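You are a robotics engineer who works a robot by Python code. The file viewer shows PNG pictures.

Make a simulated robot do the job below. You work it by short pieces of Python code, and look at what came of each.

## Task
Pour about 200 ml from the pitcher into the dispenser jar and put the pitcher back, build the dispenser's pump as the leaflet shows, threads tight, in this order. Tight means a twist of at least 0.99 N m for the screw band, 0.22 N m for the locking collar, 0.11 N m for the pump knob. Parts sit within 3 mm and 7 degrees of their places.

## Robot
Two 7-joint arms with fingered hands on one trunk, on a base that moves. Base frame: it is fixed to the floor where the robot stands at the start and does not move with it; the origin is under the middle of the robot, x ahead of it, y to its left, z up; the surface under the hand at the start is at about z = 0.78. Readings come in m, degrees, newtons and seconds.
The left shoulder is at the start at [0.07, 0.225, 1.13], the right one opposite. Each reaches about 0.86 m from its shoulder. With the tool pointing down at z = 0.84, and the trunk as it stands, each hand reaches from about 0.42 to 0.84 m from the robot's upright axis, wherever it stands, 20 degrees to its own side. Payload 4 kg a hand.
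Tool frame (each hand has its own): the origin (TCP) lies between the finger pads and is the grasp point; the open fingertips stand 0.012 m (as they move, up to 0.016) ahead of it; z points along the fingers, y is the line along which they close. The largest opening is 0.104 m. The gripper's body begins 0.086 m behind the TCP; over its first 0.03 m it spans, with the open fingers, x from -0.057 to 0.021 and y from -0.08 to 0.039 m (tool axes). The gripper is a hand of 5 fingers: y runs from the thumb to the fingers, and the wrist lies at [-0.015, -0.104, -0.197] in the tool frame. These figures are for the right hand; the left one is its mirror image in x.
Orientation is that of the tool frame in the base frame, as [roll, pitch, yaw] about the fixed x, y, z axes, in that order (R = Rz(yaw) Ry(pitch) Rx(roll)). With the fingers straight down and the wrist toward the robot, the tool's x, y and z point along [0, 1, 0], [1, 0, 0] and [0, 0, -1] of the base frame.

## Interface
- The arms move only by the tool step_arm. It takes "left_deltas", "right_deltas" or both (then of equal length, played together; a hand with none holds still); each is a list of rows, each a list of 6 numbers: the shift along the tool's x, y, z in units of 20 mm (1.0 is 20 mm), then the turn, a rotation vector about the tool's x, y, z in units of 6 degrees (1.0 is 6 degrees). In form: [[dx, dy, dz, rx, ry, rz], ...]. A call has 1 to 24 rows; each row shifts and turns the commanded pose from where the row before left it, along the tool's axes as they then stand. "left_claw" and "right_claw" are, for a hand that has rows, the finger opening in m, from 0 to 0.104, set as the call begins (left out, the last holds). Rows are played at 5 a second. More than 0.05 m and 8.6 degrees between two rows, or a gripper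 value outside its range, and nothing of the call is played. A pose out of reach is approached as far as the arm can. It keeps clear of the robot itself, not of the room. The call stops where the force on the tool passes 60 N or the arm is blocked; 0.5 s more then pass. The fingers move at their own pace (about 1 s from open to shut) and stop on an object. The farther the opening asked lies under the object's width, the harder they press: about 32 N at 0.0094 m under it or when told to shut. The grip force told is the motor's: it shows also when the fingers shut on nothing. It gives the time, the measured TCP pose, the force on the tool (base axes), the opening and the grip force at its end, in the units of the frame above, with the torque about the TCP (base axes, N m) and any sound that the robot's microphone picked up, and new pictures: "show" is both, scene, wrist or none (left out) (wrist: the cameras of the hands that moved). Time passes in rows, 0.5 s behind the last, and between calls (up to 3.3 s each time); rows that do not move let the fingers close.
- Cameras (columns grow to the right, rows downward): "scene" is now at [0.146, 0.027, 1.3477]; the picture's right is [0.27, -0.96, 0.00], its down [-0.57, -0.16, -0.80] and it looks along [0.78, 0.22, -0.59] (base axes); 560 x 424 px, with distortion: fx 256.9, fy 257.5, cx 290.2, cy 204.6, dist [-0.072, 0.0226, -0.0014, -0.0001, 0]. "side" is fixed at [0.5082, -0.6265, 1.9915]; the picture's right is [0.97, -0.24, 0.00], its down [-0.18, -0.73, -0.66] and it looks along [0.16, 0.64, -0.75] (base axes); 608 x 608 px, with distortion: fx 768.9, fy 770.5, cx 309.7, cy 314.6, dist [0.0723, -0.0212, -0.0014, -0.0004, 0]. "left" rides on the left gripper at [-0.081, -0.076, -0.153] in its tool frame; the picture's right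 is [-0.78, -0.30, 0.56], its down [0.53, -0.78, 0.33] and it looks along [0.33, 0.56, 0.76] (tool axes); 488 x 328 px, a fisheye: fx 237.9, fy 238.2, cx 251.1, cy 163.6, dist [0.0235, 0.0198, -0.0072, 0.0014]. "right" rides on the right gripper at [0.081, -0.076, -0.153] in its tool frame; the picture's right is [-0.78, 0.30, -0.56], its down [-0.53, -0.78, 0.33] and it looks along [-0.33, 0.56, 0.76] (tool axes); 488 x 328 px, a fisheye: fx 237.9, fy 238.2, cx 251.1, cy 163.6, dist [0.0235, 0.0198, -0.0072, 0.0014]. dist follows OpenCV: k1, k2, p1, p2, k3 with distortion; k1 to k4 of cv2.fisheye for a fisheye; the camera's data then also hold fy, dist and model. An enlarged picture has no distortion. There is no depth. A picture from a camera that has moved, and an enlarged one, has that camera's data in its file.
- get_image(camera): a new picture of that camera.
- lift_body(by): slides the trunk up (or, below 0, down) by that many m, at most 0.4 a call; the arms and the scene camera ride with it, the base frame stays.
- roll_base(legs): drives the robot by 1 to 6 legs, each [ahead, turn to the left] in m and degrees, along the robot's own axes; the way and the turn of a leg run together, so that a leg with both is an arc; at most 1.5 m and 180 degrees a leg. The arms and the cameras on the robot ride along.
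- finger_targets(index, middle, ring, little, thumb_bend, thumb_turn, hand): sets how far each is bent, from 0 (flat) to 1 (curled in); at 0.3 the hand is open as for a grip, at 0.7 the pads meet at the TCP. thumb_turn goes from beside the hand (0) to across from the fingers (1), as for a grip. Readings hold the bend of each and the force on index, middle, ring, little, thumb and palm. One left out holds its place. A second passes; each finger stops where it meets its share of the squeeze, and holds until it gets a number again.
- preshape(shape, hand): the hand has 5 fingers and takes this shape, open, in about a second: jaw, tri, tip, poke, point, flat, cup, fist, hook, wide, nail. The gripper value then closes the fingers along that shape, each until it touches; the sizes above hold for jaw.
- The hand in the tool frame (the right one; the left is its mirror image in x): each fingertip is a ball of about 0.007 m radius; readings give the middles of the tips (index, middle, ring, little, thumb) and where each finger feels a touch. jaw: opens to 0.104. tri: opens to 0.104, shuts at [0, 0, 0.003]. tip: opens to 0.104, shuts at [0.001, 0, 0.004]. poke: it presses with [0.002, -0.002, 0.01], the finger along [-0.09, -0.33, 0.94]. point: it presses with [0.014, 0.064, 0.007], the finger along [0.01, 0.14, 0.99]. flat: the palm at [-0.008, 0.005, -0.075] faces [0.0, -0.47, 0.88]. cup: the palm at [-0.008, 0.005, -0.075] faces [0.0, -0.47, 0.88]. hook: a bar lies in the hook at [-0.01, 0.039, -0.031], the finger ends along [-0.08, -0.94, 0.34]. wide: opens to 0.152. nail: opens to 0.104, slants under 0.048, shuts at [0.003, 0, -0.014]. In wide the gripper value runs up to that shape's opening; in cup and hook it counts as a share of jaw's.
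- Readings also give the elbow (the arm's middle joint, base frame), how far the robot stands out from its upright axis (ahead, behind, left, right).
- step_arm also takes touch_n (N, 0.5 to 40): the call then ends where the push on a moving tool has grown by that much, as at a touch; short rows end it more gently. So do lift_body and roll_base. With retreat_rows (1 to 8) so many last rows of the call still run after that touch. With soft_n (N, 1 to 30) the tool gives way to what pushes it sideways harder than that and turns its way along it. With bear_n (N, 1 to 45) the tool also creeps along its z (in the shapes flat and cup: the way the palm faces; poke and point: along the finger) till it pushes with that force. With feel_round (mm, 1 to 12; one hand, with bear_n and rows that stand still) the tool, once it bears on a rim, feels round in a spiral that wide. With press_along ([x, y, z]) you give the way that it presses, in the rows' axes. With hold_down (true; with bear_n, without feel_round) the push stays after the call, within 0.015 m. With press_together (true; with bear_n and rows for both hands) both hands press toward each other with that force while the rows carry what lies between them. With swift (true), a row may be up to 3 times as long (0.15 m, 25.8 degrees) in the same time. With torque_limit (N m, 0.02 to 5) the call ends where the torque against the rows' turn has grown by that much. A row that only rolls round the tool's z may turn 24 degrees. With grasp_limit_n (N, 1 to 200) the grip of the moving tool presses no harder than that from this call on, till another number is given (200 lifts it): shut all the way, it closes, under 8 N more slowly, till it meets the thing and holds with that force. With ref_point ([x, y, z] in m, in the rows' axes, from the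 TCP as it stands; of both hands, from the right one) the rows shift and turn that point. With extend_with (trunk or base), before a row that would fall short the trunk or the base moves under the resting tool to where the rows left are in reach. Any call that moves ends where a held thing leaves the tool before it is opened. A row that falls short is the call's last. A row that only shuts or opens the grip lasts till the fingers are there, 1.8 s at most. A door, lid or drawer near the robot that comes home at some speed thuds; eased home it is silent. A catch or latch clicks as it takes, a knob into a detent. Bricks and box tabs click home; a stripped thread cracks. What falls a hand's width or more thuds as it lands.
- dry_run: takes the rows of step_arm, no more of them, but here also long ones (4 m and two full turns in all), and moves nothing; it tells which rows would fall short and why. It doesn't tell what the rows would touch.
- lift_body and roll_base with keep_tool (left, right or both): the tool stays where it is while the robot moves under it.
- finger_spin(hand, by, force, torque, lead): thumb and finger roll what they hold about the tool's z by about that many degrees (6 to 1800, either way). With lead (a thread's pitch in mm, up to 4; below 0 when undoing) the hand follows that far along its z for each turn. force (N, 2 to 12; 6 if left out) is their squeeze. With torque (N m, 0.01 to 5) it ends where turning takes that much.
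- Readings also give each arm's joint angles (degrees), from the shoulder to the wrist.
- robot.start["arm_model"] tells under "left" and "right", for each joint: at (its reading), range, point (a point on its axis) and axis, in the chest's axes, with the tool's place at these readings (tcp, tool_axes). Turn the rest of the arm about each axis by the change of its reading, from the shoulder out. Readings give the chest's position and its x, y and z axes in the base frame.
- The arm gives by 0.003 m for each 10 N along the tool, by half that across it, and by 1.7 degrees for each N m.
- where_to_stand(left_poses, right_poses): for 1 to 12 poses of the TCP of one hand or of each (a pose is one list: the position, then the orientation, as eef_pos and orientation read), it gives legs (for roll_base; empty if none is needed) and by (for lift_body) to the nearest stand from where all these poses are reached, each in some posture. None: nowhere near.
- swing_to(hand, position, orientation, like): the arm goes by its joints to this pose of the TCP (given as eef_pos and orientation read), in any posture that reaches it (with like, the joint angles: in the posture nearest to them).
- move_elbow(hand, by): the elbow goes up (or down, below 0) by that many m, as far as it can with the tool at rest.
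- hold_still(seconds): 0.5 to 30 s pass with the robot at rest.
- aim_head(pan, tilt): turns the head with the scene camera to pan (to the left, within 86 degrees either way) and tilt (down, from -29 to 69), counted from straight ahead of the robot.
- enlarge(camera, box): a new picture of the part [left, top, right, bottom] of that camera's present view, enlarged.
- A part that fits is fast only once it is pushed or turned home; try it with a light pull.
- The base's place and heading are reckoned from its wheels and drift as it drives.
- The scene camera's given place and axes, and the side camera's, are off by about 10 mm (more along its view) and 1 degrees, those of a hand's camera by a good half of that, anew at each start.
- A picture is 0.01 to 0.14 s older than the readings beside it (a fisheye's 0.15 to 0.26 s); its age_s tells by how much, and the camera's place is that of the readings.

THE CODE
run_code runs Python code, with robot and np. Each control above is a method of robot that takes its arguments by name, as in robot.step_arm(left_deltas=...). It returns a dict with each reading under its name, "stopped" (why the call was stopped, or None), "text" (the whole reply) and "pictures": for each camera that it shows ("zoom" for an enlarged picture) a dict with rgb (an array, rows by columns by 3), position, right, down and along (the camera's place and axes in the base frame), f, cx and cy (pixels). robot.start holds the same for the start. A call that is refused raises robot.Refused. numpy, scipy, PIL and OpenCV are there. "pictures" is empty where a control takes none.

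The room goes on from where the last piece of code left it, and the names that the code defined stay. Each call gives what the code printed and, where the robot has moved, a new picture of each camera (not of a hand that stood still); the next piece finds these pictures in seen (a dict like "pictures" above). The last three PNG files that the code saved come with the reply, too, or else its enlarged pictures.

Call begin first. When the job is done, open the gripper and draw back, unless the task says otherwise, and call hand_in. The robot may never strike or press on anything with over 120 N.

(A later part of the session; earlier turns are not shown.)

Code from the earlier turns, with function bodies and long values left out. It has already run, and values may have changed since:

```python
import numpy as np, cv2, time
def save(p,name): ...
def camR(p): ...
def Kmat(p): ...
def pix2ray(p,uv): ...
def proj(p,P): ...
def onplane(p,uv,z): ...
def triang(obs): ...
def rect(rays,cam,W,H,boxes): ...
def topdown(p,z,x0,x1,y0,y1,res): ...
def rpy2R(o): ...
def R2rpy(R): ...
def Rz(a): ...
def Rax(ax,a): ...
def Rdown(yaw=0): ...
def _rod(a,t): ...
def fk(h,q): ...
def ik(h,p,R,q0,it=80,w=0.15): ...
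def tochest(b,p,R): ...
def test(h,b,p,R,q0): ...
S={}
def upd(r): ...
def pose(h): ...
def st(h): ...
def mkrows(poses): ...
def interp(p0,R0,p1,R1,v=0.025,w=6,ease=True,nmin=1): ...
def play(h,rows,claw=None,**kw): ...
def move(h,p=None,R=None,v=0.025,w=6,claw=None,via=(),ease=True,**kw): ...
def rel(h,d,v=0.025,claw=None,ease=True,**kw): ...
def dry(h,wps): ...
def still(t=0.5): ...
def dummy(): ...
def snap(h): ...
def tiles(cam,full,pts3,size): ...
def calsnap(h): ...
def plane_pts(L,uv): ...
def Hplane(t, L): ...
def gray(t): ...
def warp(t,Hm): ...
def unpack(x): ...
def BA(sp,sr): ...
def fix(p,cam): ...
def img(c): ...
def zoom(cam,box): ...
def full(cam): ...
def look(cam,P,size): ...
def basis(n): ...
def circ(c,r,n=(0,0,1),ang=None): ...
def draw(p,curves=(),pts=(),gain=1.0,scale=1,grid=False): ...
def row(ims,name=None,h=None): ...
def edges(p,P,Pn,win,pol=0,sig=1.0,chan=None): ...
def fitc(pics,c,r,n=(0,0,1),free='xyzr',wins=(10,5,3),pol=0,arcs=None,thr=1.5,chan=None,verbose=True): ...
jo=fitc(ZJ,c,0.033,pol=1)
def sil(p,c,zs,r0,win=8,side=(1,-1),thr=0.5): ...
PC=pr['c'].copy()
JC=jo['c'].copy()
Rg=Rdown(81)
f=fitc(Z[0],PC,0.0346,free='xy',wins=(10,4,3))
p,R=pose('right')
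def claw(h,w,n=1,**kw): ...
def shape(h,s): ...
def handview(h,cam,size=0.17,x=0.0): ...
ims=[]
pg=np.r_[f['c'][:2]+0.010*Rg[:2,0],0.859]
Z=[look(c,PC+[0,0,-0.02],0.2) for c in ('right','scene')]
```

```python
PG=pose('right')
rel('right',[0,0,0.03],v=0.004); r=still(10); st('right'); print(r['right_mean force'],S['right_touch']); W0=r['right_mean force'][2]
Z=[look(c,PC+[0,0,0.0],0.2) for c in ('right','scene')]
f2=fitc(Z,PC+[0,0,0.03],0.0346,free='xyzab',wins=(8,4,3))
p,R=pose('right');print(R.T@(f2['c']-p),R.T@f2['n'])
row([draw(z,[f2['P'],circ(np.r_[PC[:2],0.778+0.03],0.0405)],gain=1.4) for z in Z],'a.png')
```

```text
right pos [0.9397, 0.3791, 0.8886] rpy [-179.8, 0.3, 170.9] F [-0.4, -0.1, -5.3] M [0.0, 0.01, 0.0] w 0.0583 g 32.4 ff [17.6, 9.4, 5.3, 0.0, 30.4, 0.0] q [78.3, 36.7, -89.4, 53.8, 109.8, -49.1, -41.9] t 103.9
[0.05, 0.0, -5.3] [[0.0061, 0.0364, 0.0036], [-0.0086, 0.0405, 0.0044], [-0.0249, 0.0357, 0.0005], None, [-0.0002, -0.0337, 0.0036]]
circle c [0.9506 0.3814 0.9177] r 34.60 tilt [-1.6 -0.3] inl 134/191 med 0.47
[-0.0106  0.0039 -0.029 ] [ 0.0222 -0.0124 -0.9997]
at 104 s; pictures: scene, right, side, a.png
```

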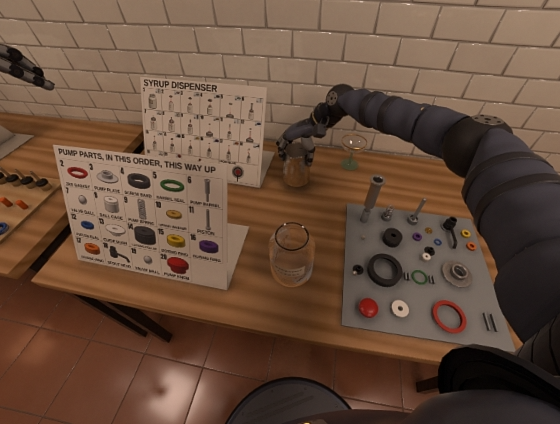

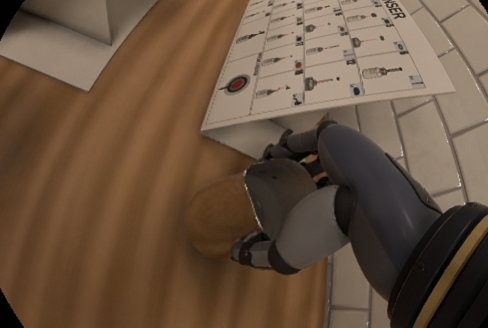

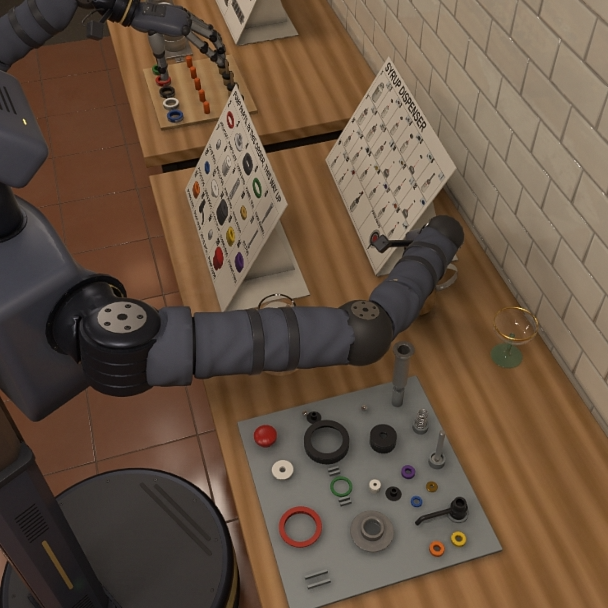

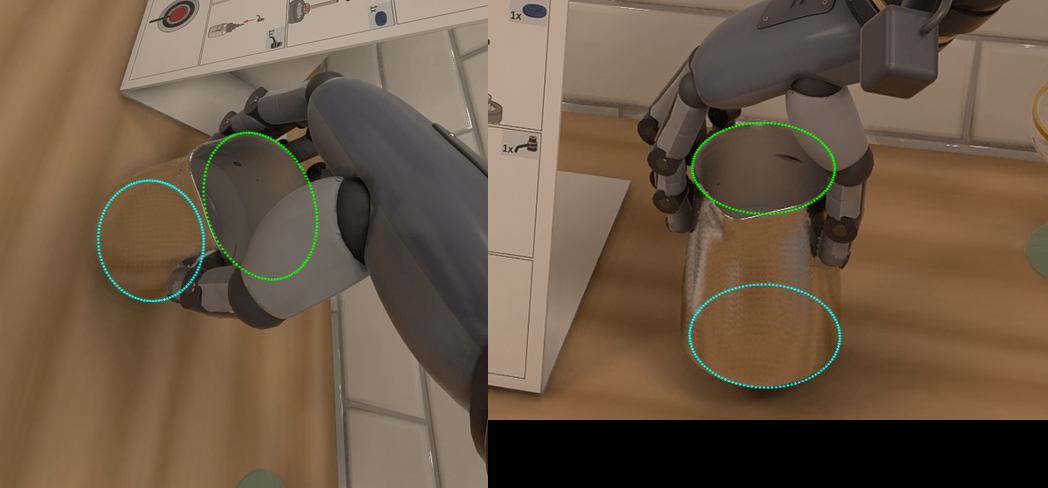

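```python
hh=np.array([0,4,10,18,28,38,48,58,68,78,88,98,114.]);rr=np.array([39,41.5,42.5,42.2,41.9,41.2,40.4,39.3,38,36.3,35.4,34.9,34.6])-0.8
gz=np.arange(1.25,114,0.5);gx=np.arange(-44,44,0.5)+0.25;GZ,GX=np.meshgrid(gz,gx,indexing='ij');Rr=np.interp(GZ,hh,rr);Wd=2*np.sqrt(np.maximum(Rr**2-GX**2,0))*0.25/1000
print('V0',Wd[GZ<59].sum(),'full',Wd.sum())
for th in range(45,90,5):
    t=np.radians(th);Hh=GZ*np.cos(t)-GX*np.sin(t)
    print(th,[round(Wd[Hh<114*np.cos(t)-L*np.sin(t)].sum()) for L in (42.5,34)])
LIP=np.array([-0.0106+0.043,0.0039,-0.029])
def pourpose(az,th,back,up):
    R0=Rdown(az-90);R=Rax(R0[:,1],-th)@R0
    lip=JC-back*R0[:,0]+[0,0,up];return lip-R@LIP,R
for az in (171,195):
    print(az,pourpose(az,75,0.01,0.02)[1][:,0]);q=np.array(S['right_joint angles'])
    print(dry('right',[pourpose(az,0,0.08,0.05),pourpose(az,40,0.03,0.04),pourpose(az,60,0.01,0.03),pourpose(az,85,0.01,0.02)])[:300])
    for th in (0,30,60,85):
        q,e,mg,pts=test('right',(0.2202,0.2146,32.5,1.2),*pourpose(az,th,0.02,0.03),q);print(th,np.round(q),round(e,4),round(mg))
still(5)
Z=[look(c,PC+[0,0,0.0],0.2) for c in ('right',)]
f3=fitc(Z,f2['c'],0.0346,n=f2['n'],free='xyz',wins=(4,3))
dummy()
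```

```text
V0 298.7310306094982 full 514.2320996071306
45 [345, 382]
50 [305, 350]
55 [255, 310]
60 [201, 260]
65 [150, 208]
70 [104, 159]
75 [65, 114]
80 [32, 74]
85 [9, 40]
171 [-0.2556  0.0405 -0.9659]
every row is in reach
right fingertips at the last pose, as now bent (base frame): [[0.702, 0.355, 0.97], [0.704, 0.358, 0.985], [0.701, 0.353, 1.003], [0.69, 0.355, 1.02], [0.689, 0.277, 0.975]]
0 [ 73.  65. -86. 123.  71. -48.  13.] 0.0 21
30 [ 67.  60. -82. 136.  31. -70.  25.] 0.0 8
60 [ 50.  49. -80. 142.  -9. -92.  12.] 0.0 2
85 [ 21.  39. -66. 137. -49. -84. -13.] 0.0 7
195 [-0.25   -0.067  -0.9659]
every row is in reach
right fingertips at the last pose, as now bent (base frame): [[0.686, 0.373, 0.97], [0.686, 0.376, 0.985], [0.685, 0.37, 1.003], [0.675, 0.368, 1.02], [0.706, 0.296, 0.975]]
0 [ 71.  58. -80. 111.  93. -53. -25.] 0.0 33
30 [ 64.  63. -76. 130.  50. -50.  -8.] 0.0 14
60 [ 46.  62. -73. 141.   0. -56.   0.] 0.0 3
85 [ 27.  58. -70. 139. -42. -56.   1.] 0.0 5
circle c [0.952  0.3827 0.9156] r 34.60 tilt [-1.6 -0.3] inl 62/77 med 0.36
at 109 s; pictures: scene, side, z.png
```

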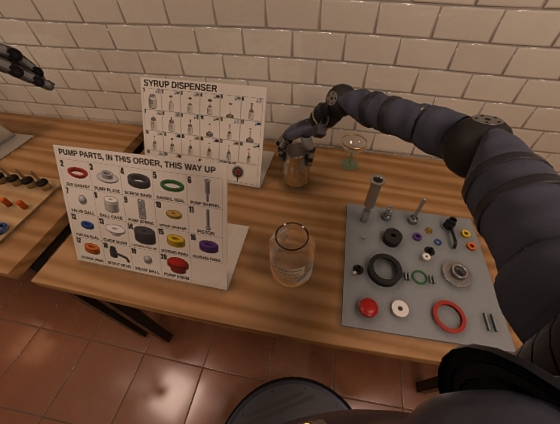

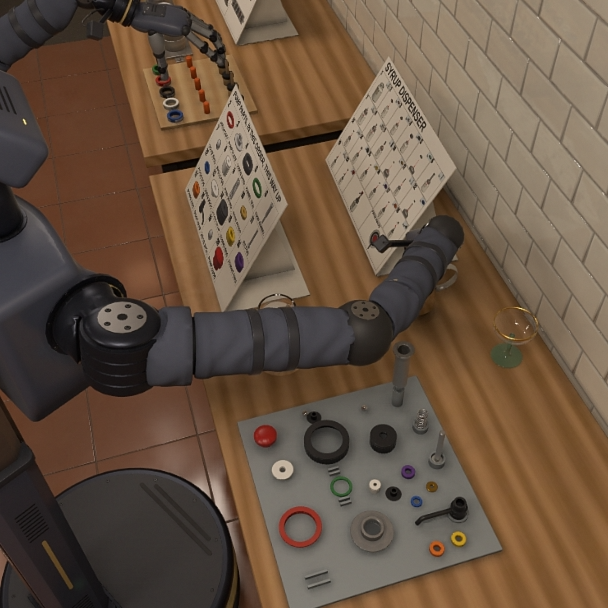

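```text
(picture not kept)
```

```python
Zref=Z[0]
AZ=182
p0_,R0_=pourpose(AZ,0,0.10,-0.02); print(p0_)
move('right',p0_,R0_,v=0.008,w=1.5); st('right')
upd(robot.lift_body(by=0.07)); st('right')
def pour_to(seq,n):
    """seq: list of (th,back,up); n rows per leg, linear in these numbers"""
    ps=[]
    for a,b,k in zip(seq[:-1],seq[1:],n):
        for t in np.linspace(0,1,k+1)[(1 if ps else 0):]: ps.append(pourpose(AZ,*(np.array(a)*(1-t)+np.array(b)*t)))
    return play('right',mkrows(ps))
move('right',*pourpose(AZ,0,0.10,0.05),v=0.005); st('right')
pour_to([(0,0.10,0.05),(20,0.06,0.05),(40,0.025,0.042)],[12,12]); r=still(5); st('right'); print(r['right_mean force'],S['right_elbow'],S['right_touch'])
p,R=pose('right');lip=p+R@LIP;print(lip-JC)
Z=[look(c,lip,0.2) for c in ('right','scene','side')]
rim=lambda p,R: circ(p+R@[-0.0106,0.0039,-0.029],0.0346,R@[0.0222,-0.0124,-1])
row([draw(z,[rim(p,R),jo['P'],lip+np.outer(np.linspace(0,0.04,12),[0,0,-1])],gain=1.4) for z in Z],'a.png',h=480)
```

```text
[0.7836 0.3263 0.8768]
right pos [0.7836, 0.325, 0.8784] rpy [-179.9, 0.1, -177.8] F [-0.3, 1.4, -5.0] M [0.01, 0.03, -0.02] w 0.057 g 31.4 ff [17.5, 9.1, 5.8, 0.1, 30.6, 0.1] q [76.2, 57.1, -94.3, 97.5, 96.4, -40.8, -26.8] t 113.8
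right pos [0.7852, 0.327, 0.9479] rpy [-179.9, 0.0, -177.8] F [0.3, 0.1, -5.6] M [-0.01, 0.03, 0.01] w 0.057 g 31.7 ff [17.5, 9.2, 5.8, 0.1, 30.7, 0.0] q [78.4, 57.0, -96.8, 97.6, 97.6, -40.2, -26.9] t 115.2
right pos [0.7829, 0.3263, 0.9465] rpy [-179.9, 0.0, -177.8] F [0.1, 0.0, -5.7] M [-0.01, 0.04, 0.0] w 0.057 g 32.3 ff [15.9, 9.9, 6.8, 0.1, 31.0, 0.0] q [78.4, 57.2, -96.8, 98.0, 97.3, -40.0, -26.6] t 115.9
right pos [0.718, 0.3241, 0.9677] rpy [-180.0, 39.8, -178.2] F [0.2, 0.5, -5.1] M [-0.03, 0.15, 0.02] w 0.0572 g 31.5 ff [17.1, 8.8, 5.6, 0.0, 30.0, 0.0] q [66.6, 58.8, -97.1, 132.3, 10.1, -58.0, 24.5] t 126.2
[-0.07, 0.01, -5.19] [0.6872, -0.0775, 1.1964] [[0.0061, 0.0369, 0.0048], [-0.01, 0.0402, 0.0034], [-0.0246, 0.0353, 0.0012], None, [-0.0005, -0.0339, 0.0024]]
[0.0233 0.001  0.0434]
at 126 s; pictures: scene, right, left, side, a.png
```

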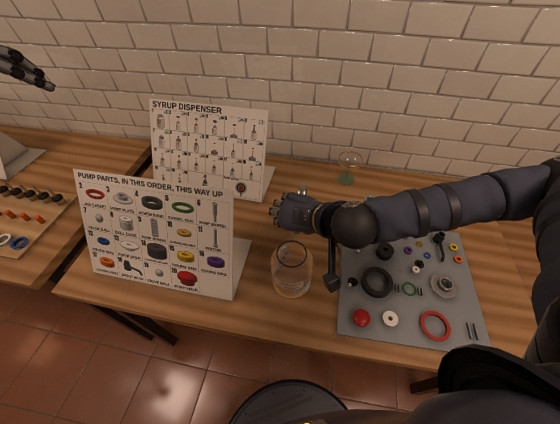

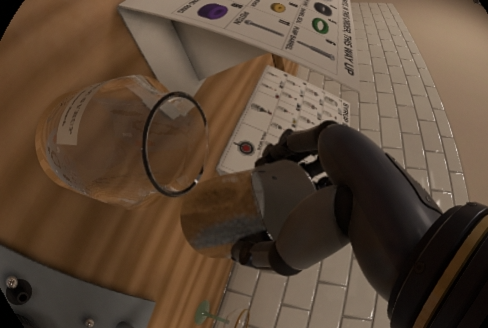

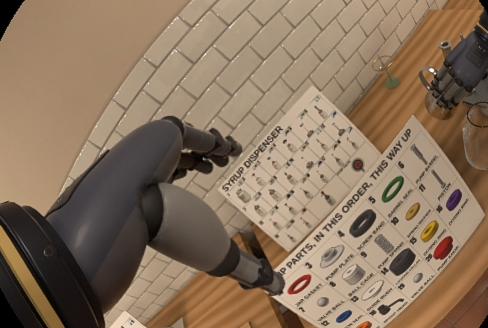

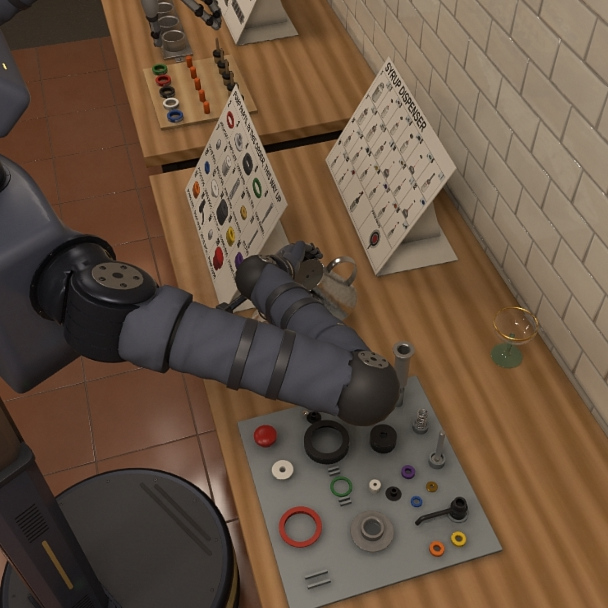

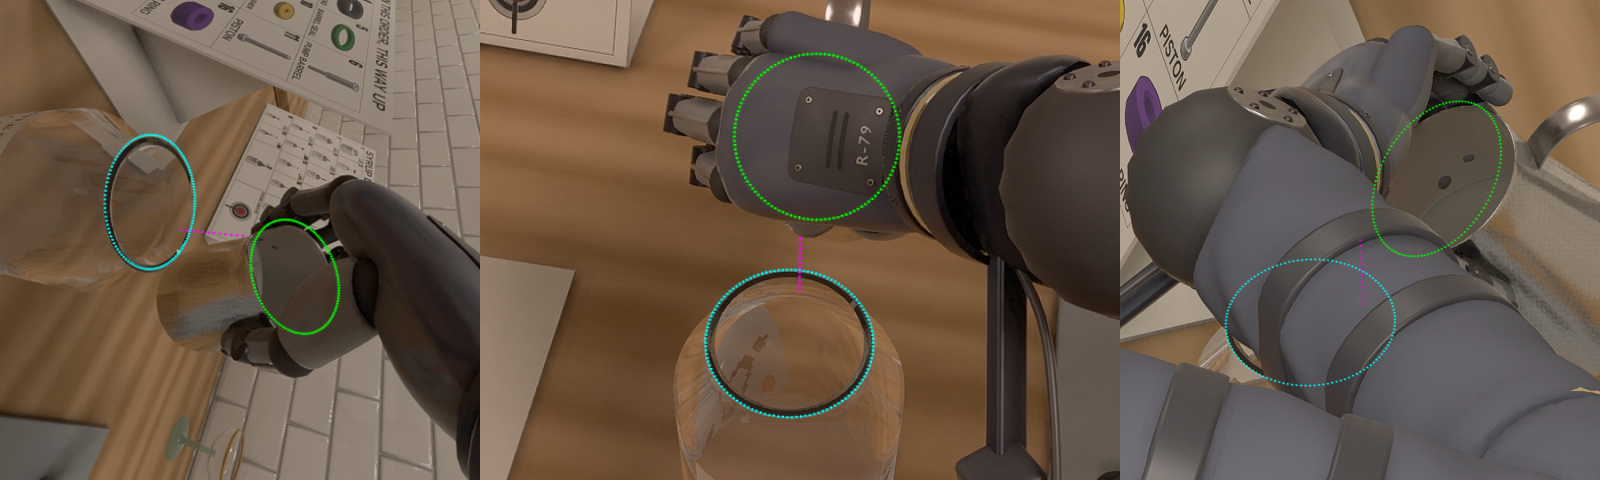

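```python
Zb=[look('right',lip,0.13),look('side',p+R@[-0.01,0,0.02],0.2),look('left',p+R@[-0.01,0,0.0],0.2)]
c0=p+R@[-0.014,0.003,-0.024];n0=R@[-0.12,-0.012,-1]
g=fitc(Zb[:2],c0,0.0346,n=n0,free='xyzab',wins=(14,8,4,3))
print(R.T@(g['c']-p),R.T@g['n'])
row([draw(z,[g['P'],circ(g['c']-0.104*g['n'],0.0425,g['n'])],gain=1.5,grid=True) for z in Zb],'a.png')
```

```text
circle c [0.7104 0.3247 0.9977] r 34.60 tilt [-41.5  -1.7] inl 109/181 med 0.68
[-0.0134  0.0008 -0.0279] [-0.0677 -0.0057 -0.9977]
at 126 s; pictures: a.png
```

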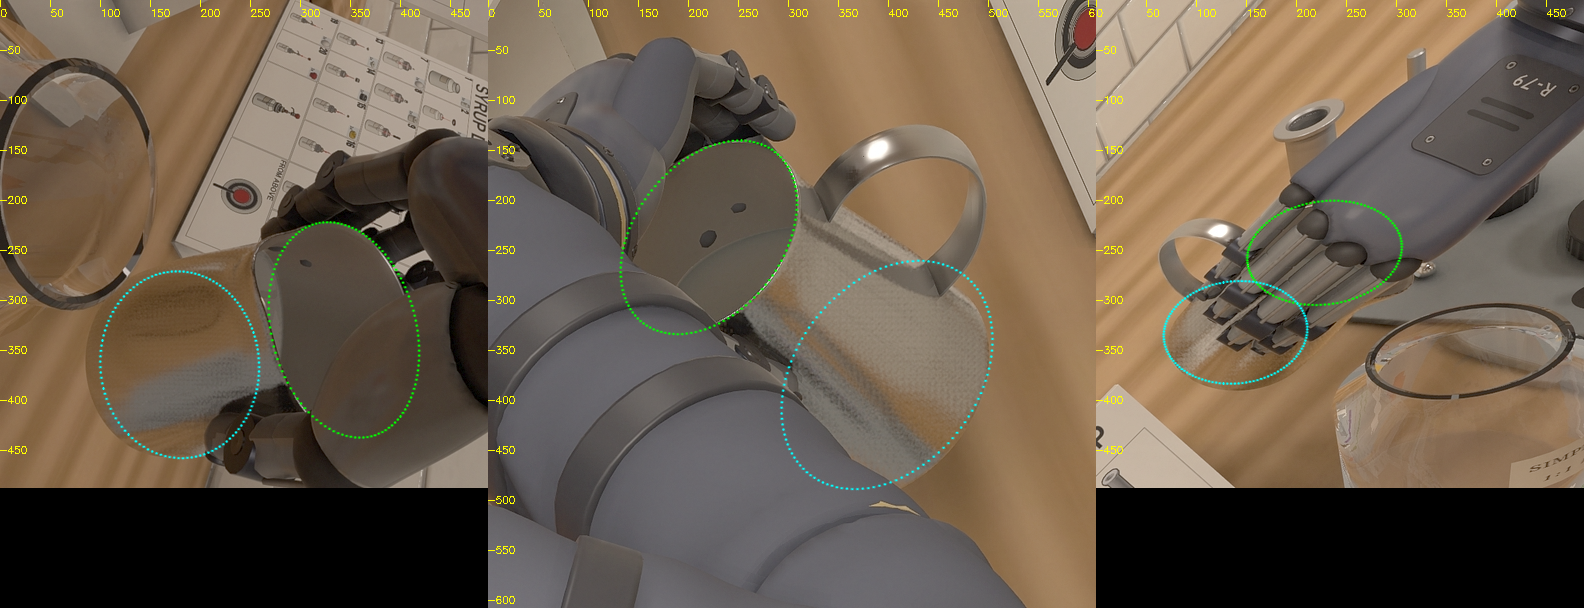

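```python
def same(z):  # the same enlargement again
    return zoom(z['cam'],z['box'])
_z0=zoom
def zoom(cam,box):
    z=fix(robot.enlarge(camera=cam,box=[float(b) for b in box])['pictures']['zoom'],cam); z['box']=list(box); return z
def shift(a,b,box):
    x0,y0,x1,y1=box;A=gray(a)[y0:y1,x0:x1].astype(np.float32);B=gray(b)[y0:y1,x0:x1].astype(np.float32)
    Wm=np.eye(2,3,dtype=np.float32);cc,Wm=cv2.findTransformECC(A,B,Wm,cv2.MOTION_TRANSLATION,(3,100,1e-6),None,5);return np.round(Wm[:,2],2),round(cc,3)
za=look('right',lip,0.13);zsa=look('side',p+R@[-0.01,0,0.02],0.2)
r=still(6);print(r['right_mean force'],S['right_moment'])
zb=same(za);zsb=same(zsa)
print(shift(za,zb,(240,215,300,330)),shift(zsa,zsb,(400,110,520,300)))
dummy()
```

```text
[0.04, 0.02, -5.19] [-0.04, 0.15, 0.03]
(array([0.1 , 0.01], dtype=float32), 0.995) (array([0.08, 1.48], dtype=float32), 0.974)
at 132 s; pictures: scene, side, z.png
```

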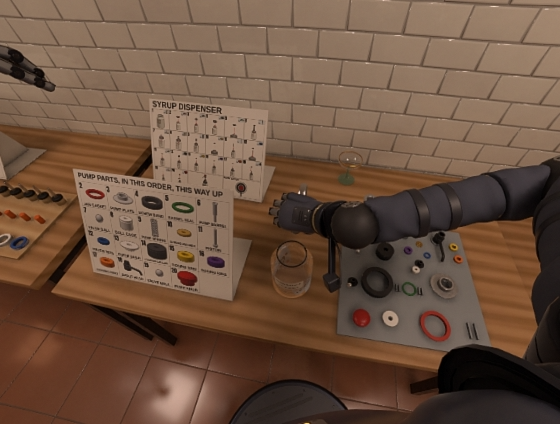

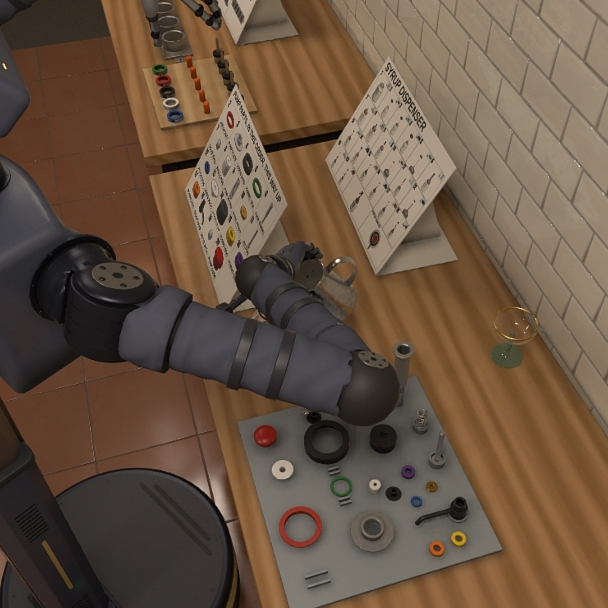

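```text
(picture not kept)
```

```python
pa,Ra=pourpose(AZ,40,0.025,0.042)
LIP=np.array([0.0295,0.001,-0.031])
pb_,Rb=pourpose(AZ,50,0.010,0.036)
play('right',mkrows(interp(pa,Ra,pb_,Rb,0.002,1.0)))
r=still(4); st('right'); print(r['right_mean force'])
p,R=pose('right');lip=p+R@LIP;print(lip-JC)
Zb=[look('right',lip,0.15),look('side',p+R@[-0.01,0,0.02],0.2),look('left',lip,0.2)]
g=fitc(Zb[:2],p+R@[-0.0134,0.0008,-0.0279],0.0346,n=R@[-0.09,-0.006,-1],free='xyzab',wins=(10,6,4,3))
print(R.T@(g['c']-p),R.T@g['n'])
row([draw(z,[g['P'],jo['P'],lip+np.outer(np.linspace(0,0.036,12),[0,0,-1]),circ(g['c']-0.104*g['n'],0.0425,g['n'])],gain=1.5) for z in Zb],'a.png',h=480)
```

```text
right pos [0.7014, 0.3261, 0.9636] rpy [179.7, 50.0, -178.5] F [0.6, 0.7, -5.6] M [0.0, 0.15, -0.02] w 0.0567 g 31.9 ff [17.7, 8.8, 5.7, 0.1, 30.4, 0.1] q [60.4, 54.8, -99.1, 134.9, -7.0, -68.4, 26.3] t 139.0
[-0.13, -0.07, -5.4]
[0.0076 0.0002 0.0351]
circle c [0.6895 0.328  0.9926] r 34.60 tilt [-50.7  -2.4] inl 149/216 med 0.44
[-0.0146  0.0024 -0.0277] [-0.1477 -0.0094 -0.989 ]
at 139 s; pictures: scene, right, side, a.png
```

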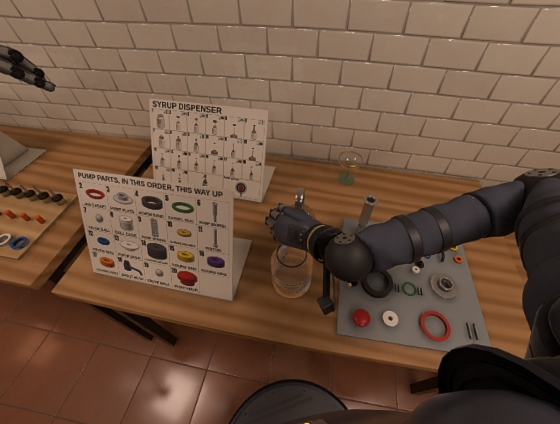

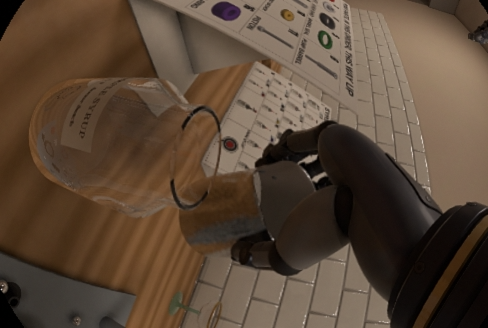

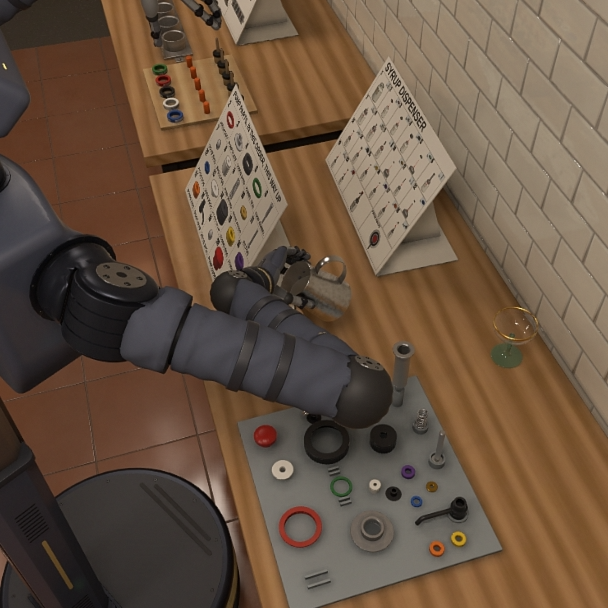

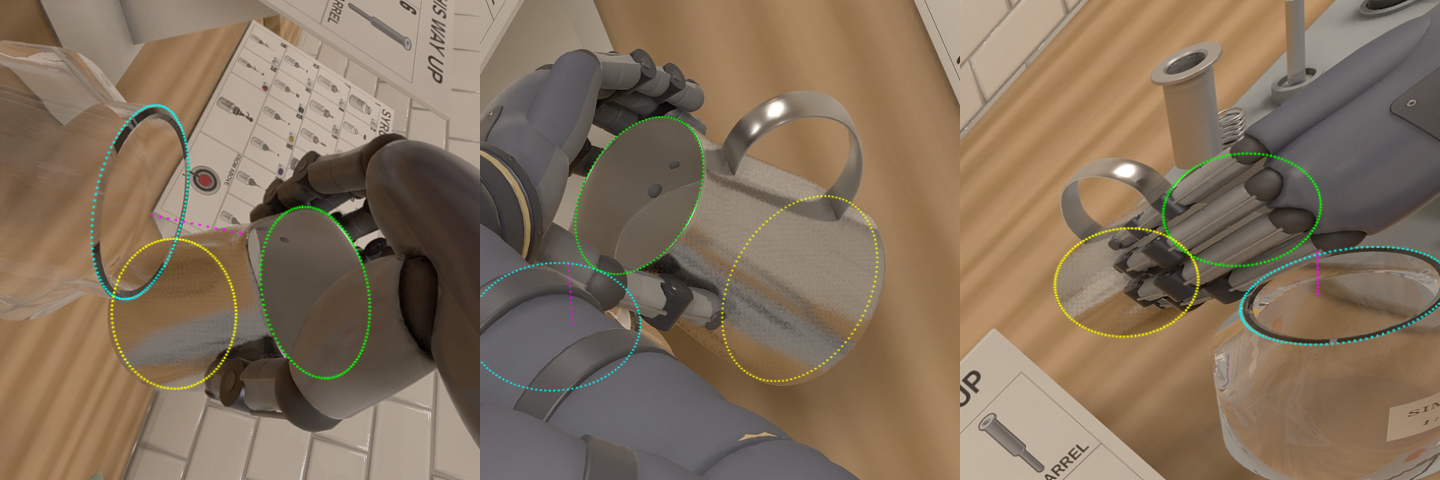

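```python
LIP=np.array([0.028,0.002,-0.034])
l=pb_+Rb@LIP; print(l-JC)
b0=l[0]-JC[0];u0=l[2]-JC[2]
pour_to([(50,b0,u0),(60,0.012,0.032),(74,0.012,0.022)],[8,16]); st('right')
zz=look('right',JC+[0,0,-0.02],0.2)
for t in (2,3,8): r=still(t); print(r['right_mean force'],r['right_moment'])
p,R=pose('right');lip=p+R@LIP;print(lip-JC)
Zb=[look('right',lip,0.15),look('side',p+R@[-0.01,0,0.02],0.2),look('right',JC+[0,0,-0.08],0.2)]
g=fitc(Zb[:2],p+R@[-0.0146,0.0024,-0.0277],0.0346,n=R@[-0.15,-0.006,-1],free='xyzab',wins=(10,6,4,3))
print(R.T@(g['c']-p),R.T@g['n'],'tilt',np.degrees(np.arccos(g['n'][2])))
row([draw(z,[g['P'],circ(g['c']-0.104*g['n'],0.0425,g['n'])],gain=1.5) for z in Zb]+[draw(zz,gain=1.5)],'a.png',h=440)
```

```text
[0.0086 0.0013 0.0391]
right pos [0.7024, 0.3265, 0.9647] rpy [179.4, 74.1, -178.7] F [-0.8, -0.3, -3.3] M [-0.01, 0.14, 0.01] w 0.0567 g 32.1 ff [18.1, 8.3, 5.7, 0.0, 29.8, 0.0] q [52.6, 47.9, -106.7, 129.7, -38.4, -82.1, 22.9] t 144.1
[0.04, 0.0, -4.13] [-0.02, 0.17, -0.01]
[0.07, 0.13, -3.81] [-0.02, 0.14, -0.04]
[-0.07, 0.03, -3.68] [0.02, 0.12, 0.03]
[0.0109 0.0013 0.0214]
circle c [0.6788 0.3276 0.9857] r 34.60 tilt [-129.3   -6. ] inl 154/234 med 0.72
[-0.0136  0.0023 -0.0283] [-0.1389 -0.0112 -0.9902] tilt 66.11833618636304
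at 157 s; pictures: scene, right, side, a.png
```

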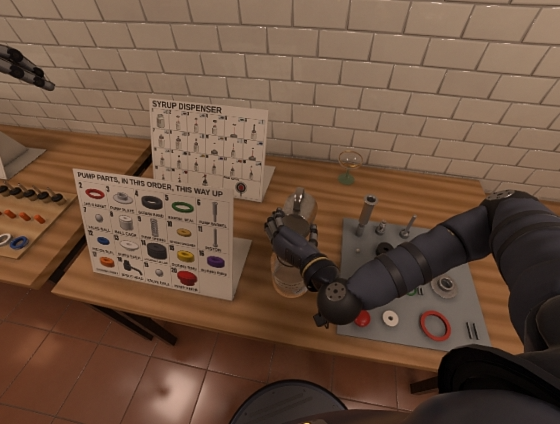

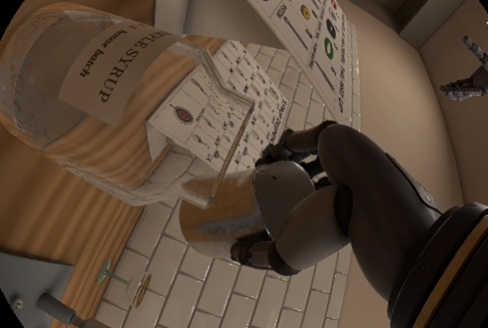

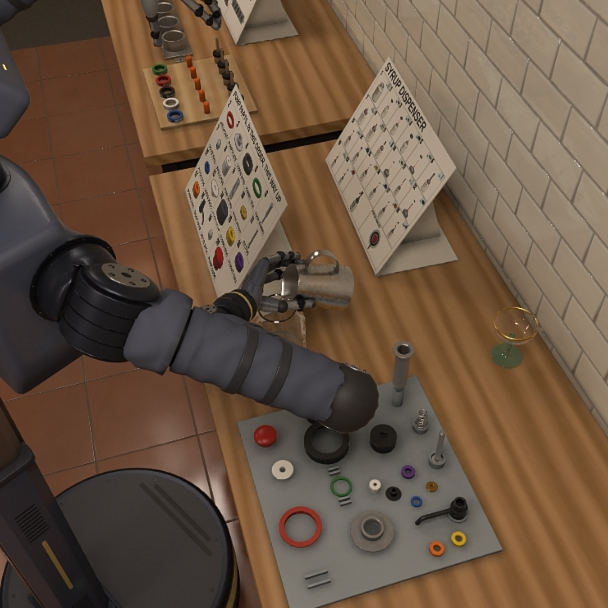

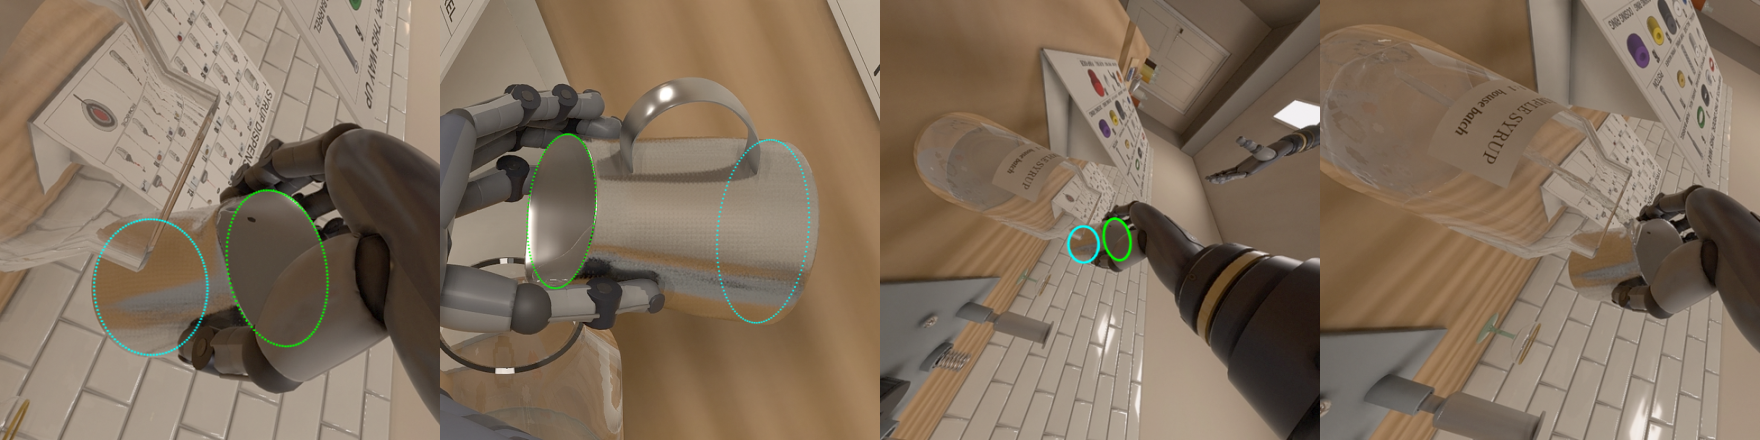

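```python
r=still(10);print(r['right_mean force'])
Zl=[zoom('right',[0,0,160,160]),look('scene',np.r_[JC[:2],0.80],0.13),look('side',np.r_[JC[:2],0.80],0.13)]
row([draw(z,gain=1.3,grid=True) for z in Zl],'a.png')
row([draw(z,[circ(np.r_[JC[:2],zz_],0.052) for zz_ in (0.777,0.80,0.81)],gain=1.3) for z in Zl],'b.png')
```

```text
[0.03, 0.04, -3.69]
at 167 s; pictures: scene, side, a.png, b.png
```

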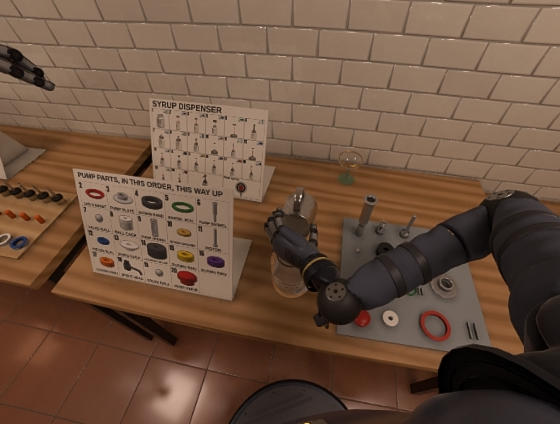

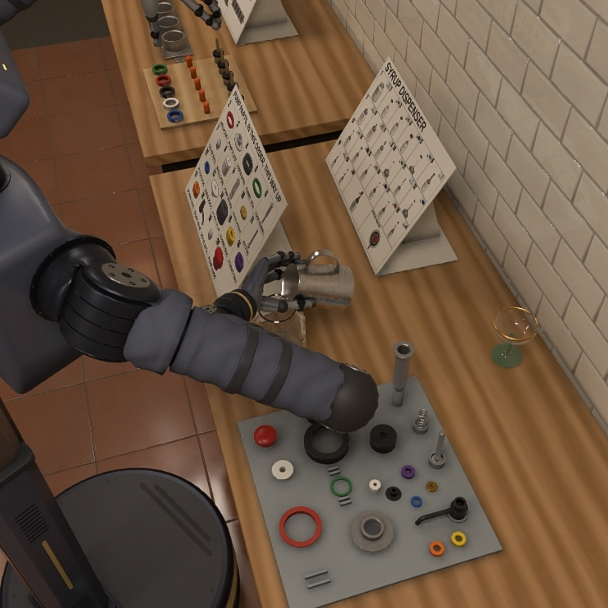

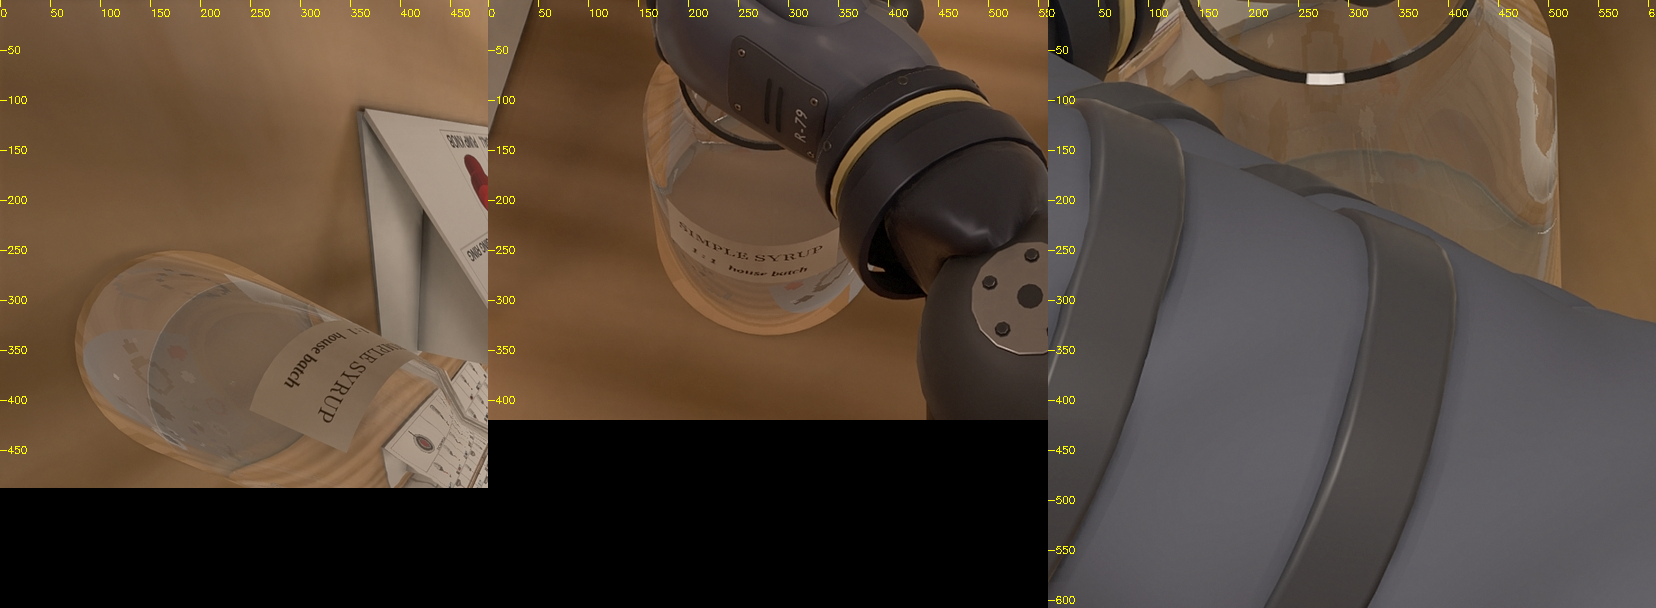

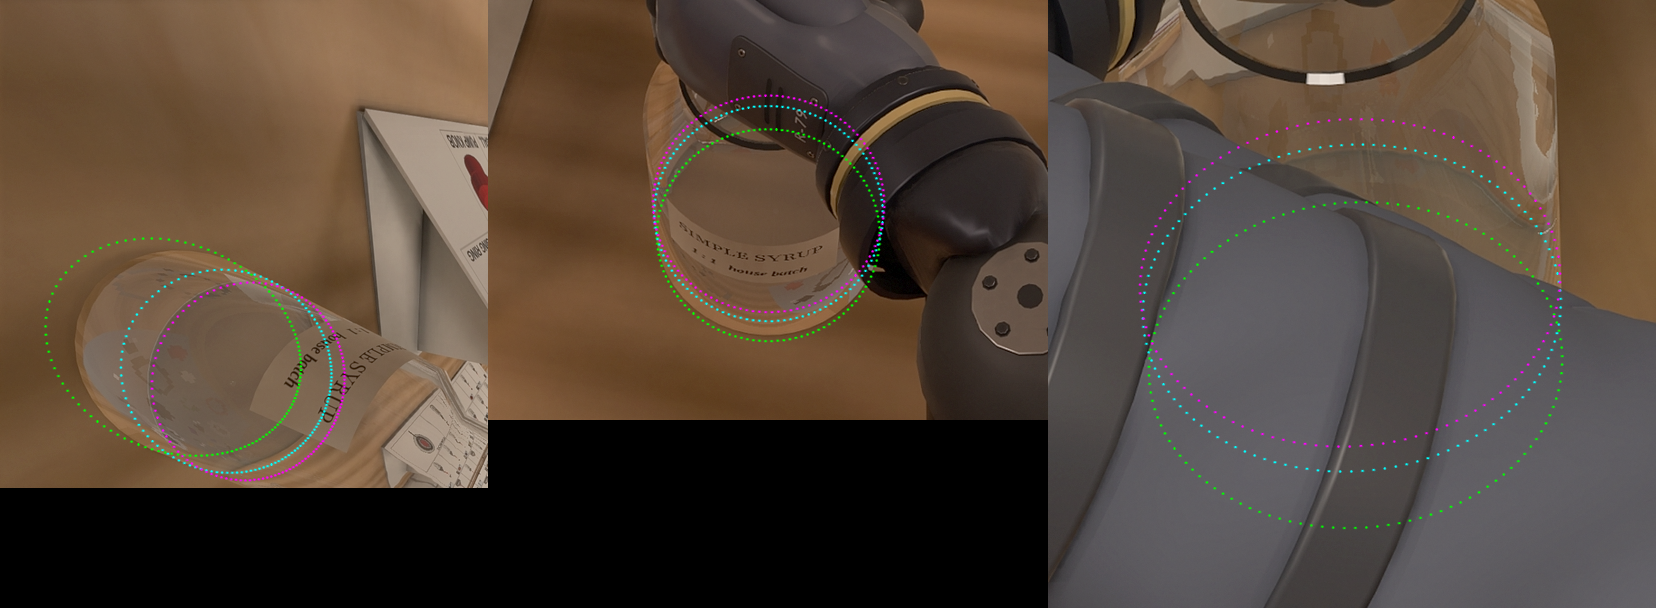

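```python
W1=still(30)['right_mean force'][2]
lv1=[zoom('right',[10,60,130,180]),look('side',np.r_[JC[:2],0.83],0.11)]
pour_to([(74,0.012,0.022),(77.6,0.012,0.020)],[4]); still(10)
W2=still(30)['right_mean force'][2]; print(W0,W1,W2)
lv2=[same(z) for z in lv1]
def lvl(z,z0,arc):
    return fitc(z,np.r_[JC[:2],z0],0.0485,free='z',arcs=[arc],wins=(10,4),thr=0.3)
a=[lvl(lv1[0],0.805,(-35,35)),lvl(lv1[1],0.803,(150,190)),lvl(lv2[0],0.810,(-35,35)),lvl(lv2[1],0.808,(150,190))]
row([draw(z,[k['P'][::3]],gain=1.3) for z,k in zip(lv1+lv2,a)],'a.png',h=440)
```

```text
-5.3 -3.68 -3.36
circle c [0.6511 0.3256 0.8046] r 48.50 tilt [0. 0.] inl 15/27 med 0.64
circle c [0.6511 0.3256 0.8021] r 48.50 tilt [0. 0.] inl 16/21 med 0.51
circle c [0.6511 0.3256 0.8091] r 48.50 tilt [0. 0.] inl 9/15 med 0.85
circle c [0.6511 0.3256 0.8061] r 48.50 tilt [0. 0.] inl 16/21 med 0.45
at 238 s; pictures: scene, right, side, a.png
```

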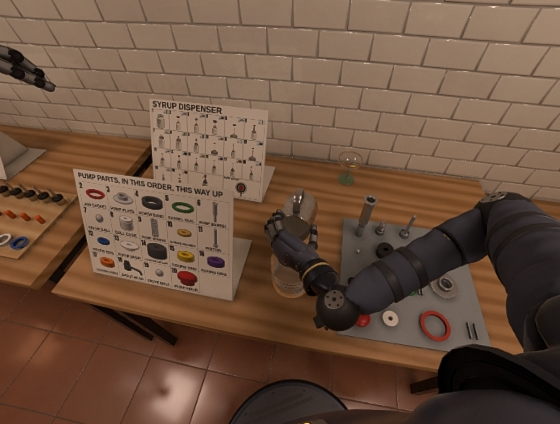

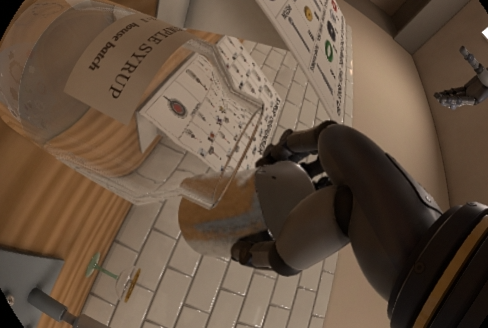

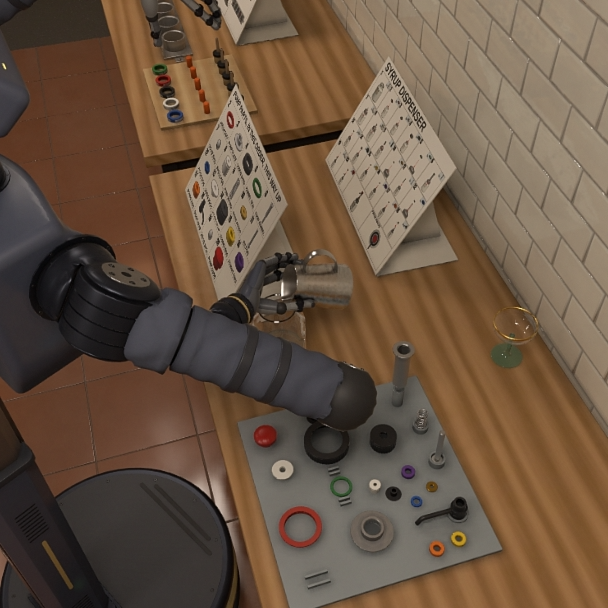

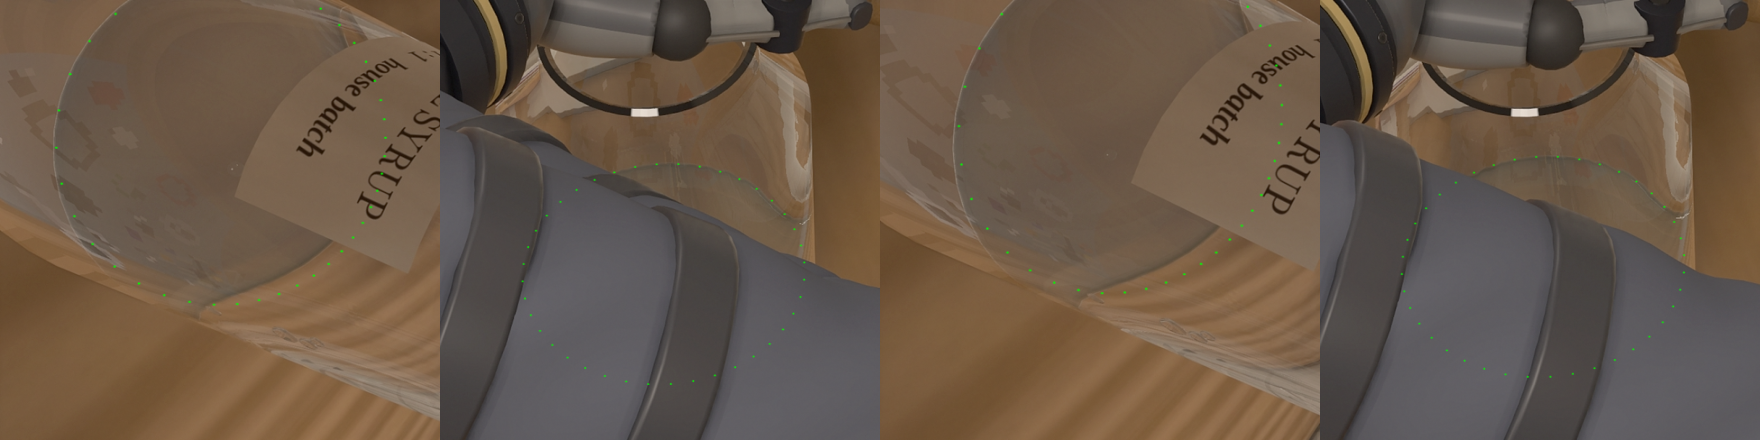

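```python
pour_to([(77.6,0.012,0.020),(78.1,0.012,0.020)],[1]); still(6)
pour_to([(78.1,0.012,0.020),(60,0.012,0.033),(50,0.012,0.04)],[8,6]); still(2)
pour_to([(50,0.012,0.04),(40,0.025,0.045),(22,0.06,0.055),(4,0.10,0.055)],[5,9,10])
W3=still(20)['right_mean force'][2]; print(W3,(W3-W0)/9.81*1000); st('right')
p,R=pose('right')
Zb=[look('right',p+R@[0,0,0.0],0.15),look('side',p+R@[-0.01,0,0.02],0.2),look('scene',p+R@[-0.01,0,0.02],0.2)]
g=fitc(Zb,p+R@[-0.0136,0.0024,-0.0283],0.0346,n=R@[-0.08,-0.006,-1],free='xyzab',wins=(10,6,4,3))
print(R.T@(g['c']-p),R.T@g['n'],'tilt',np.degrees(np.arccos(g['n'][2])))
row([draw(z,[g['P'],circ(g['c']-0.104*g['n'],0.0425,g['n'])],gain=1.5) for z in Zb],'a.png',h=440)
```

```text
-3.2 214.06727828746173
right pos [0.781, 0.3292, 0.9494] rpy [179.7, 4.2, -178.2] F [-0.4, -0.5, -2.9] M [-0.04, 0.02, 0.02] w 0.0568 g 32.5 ff [17.2, 8.8, 6.1, 0.0, 29.6, 0.0] q [81.7, 57.6, -101.5, 101.7, 90.0, -35.9, -20.2] t 275.3
circle c [0.7913 0.3313 0.9786] r 34.60 tilt [ 3.  -0.9] inl 126/188 med 0.66
[-0.0125  0.002  -0.0284] [-0.1253 -0.0114 -0.9921] tilt 3.1452314134899364
at 275 s; pictures: scene, right, side, a.png
```

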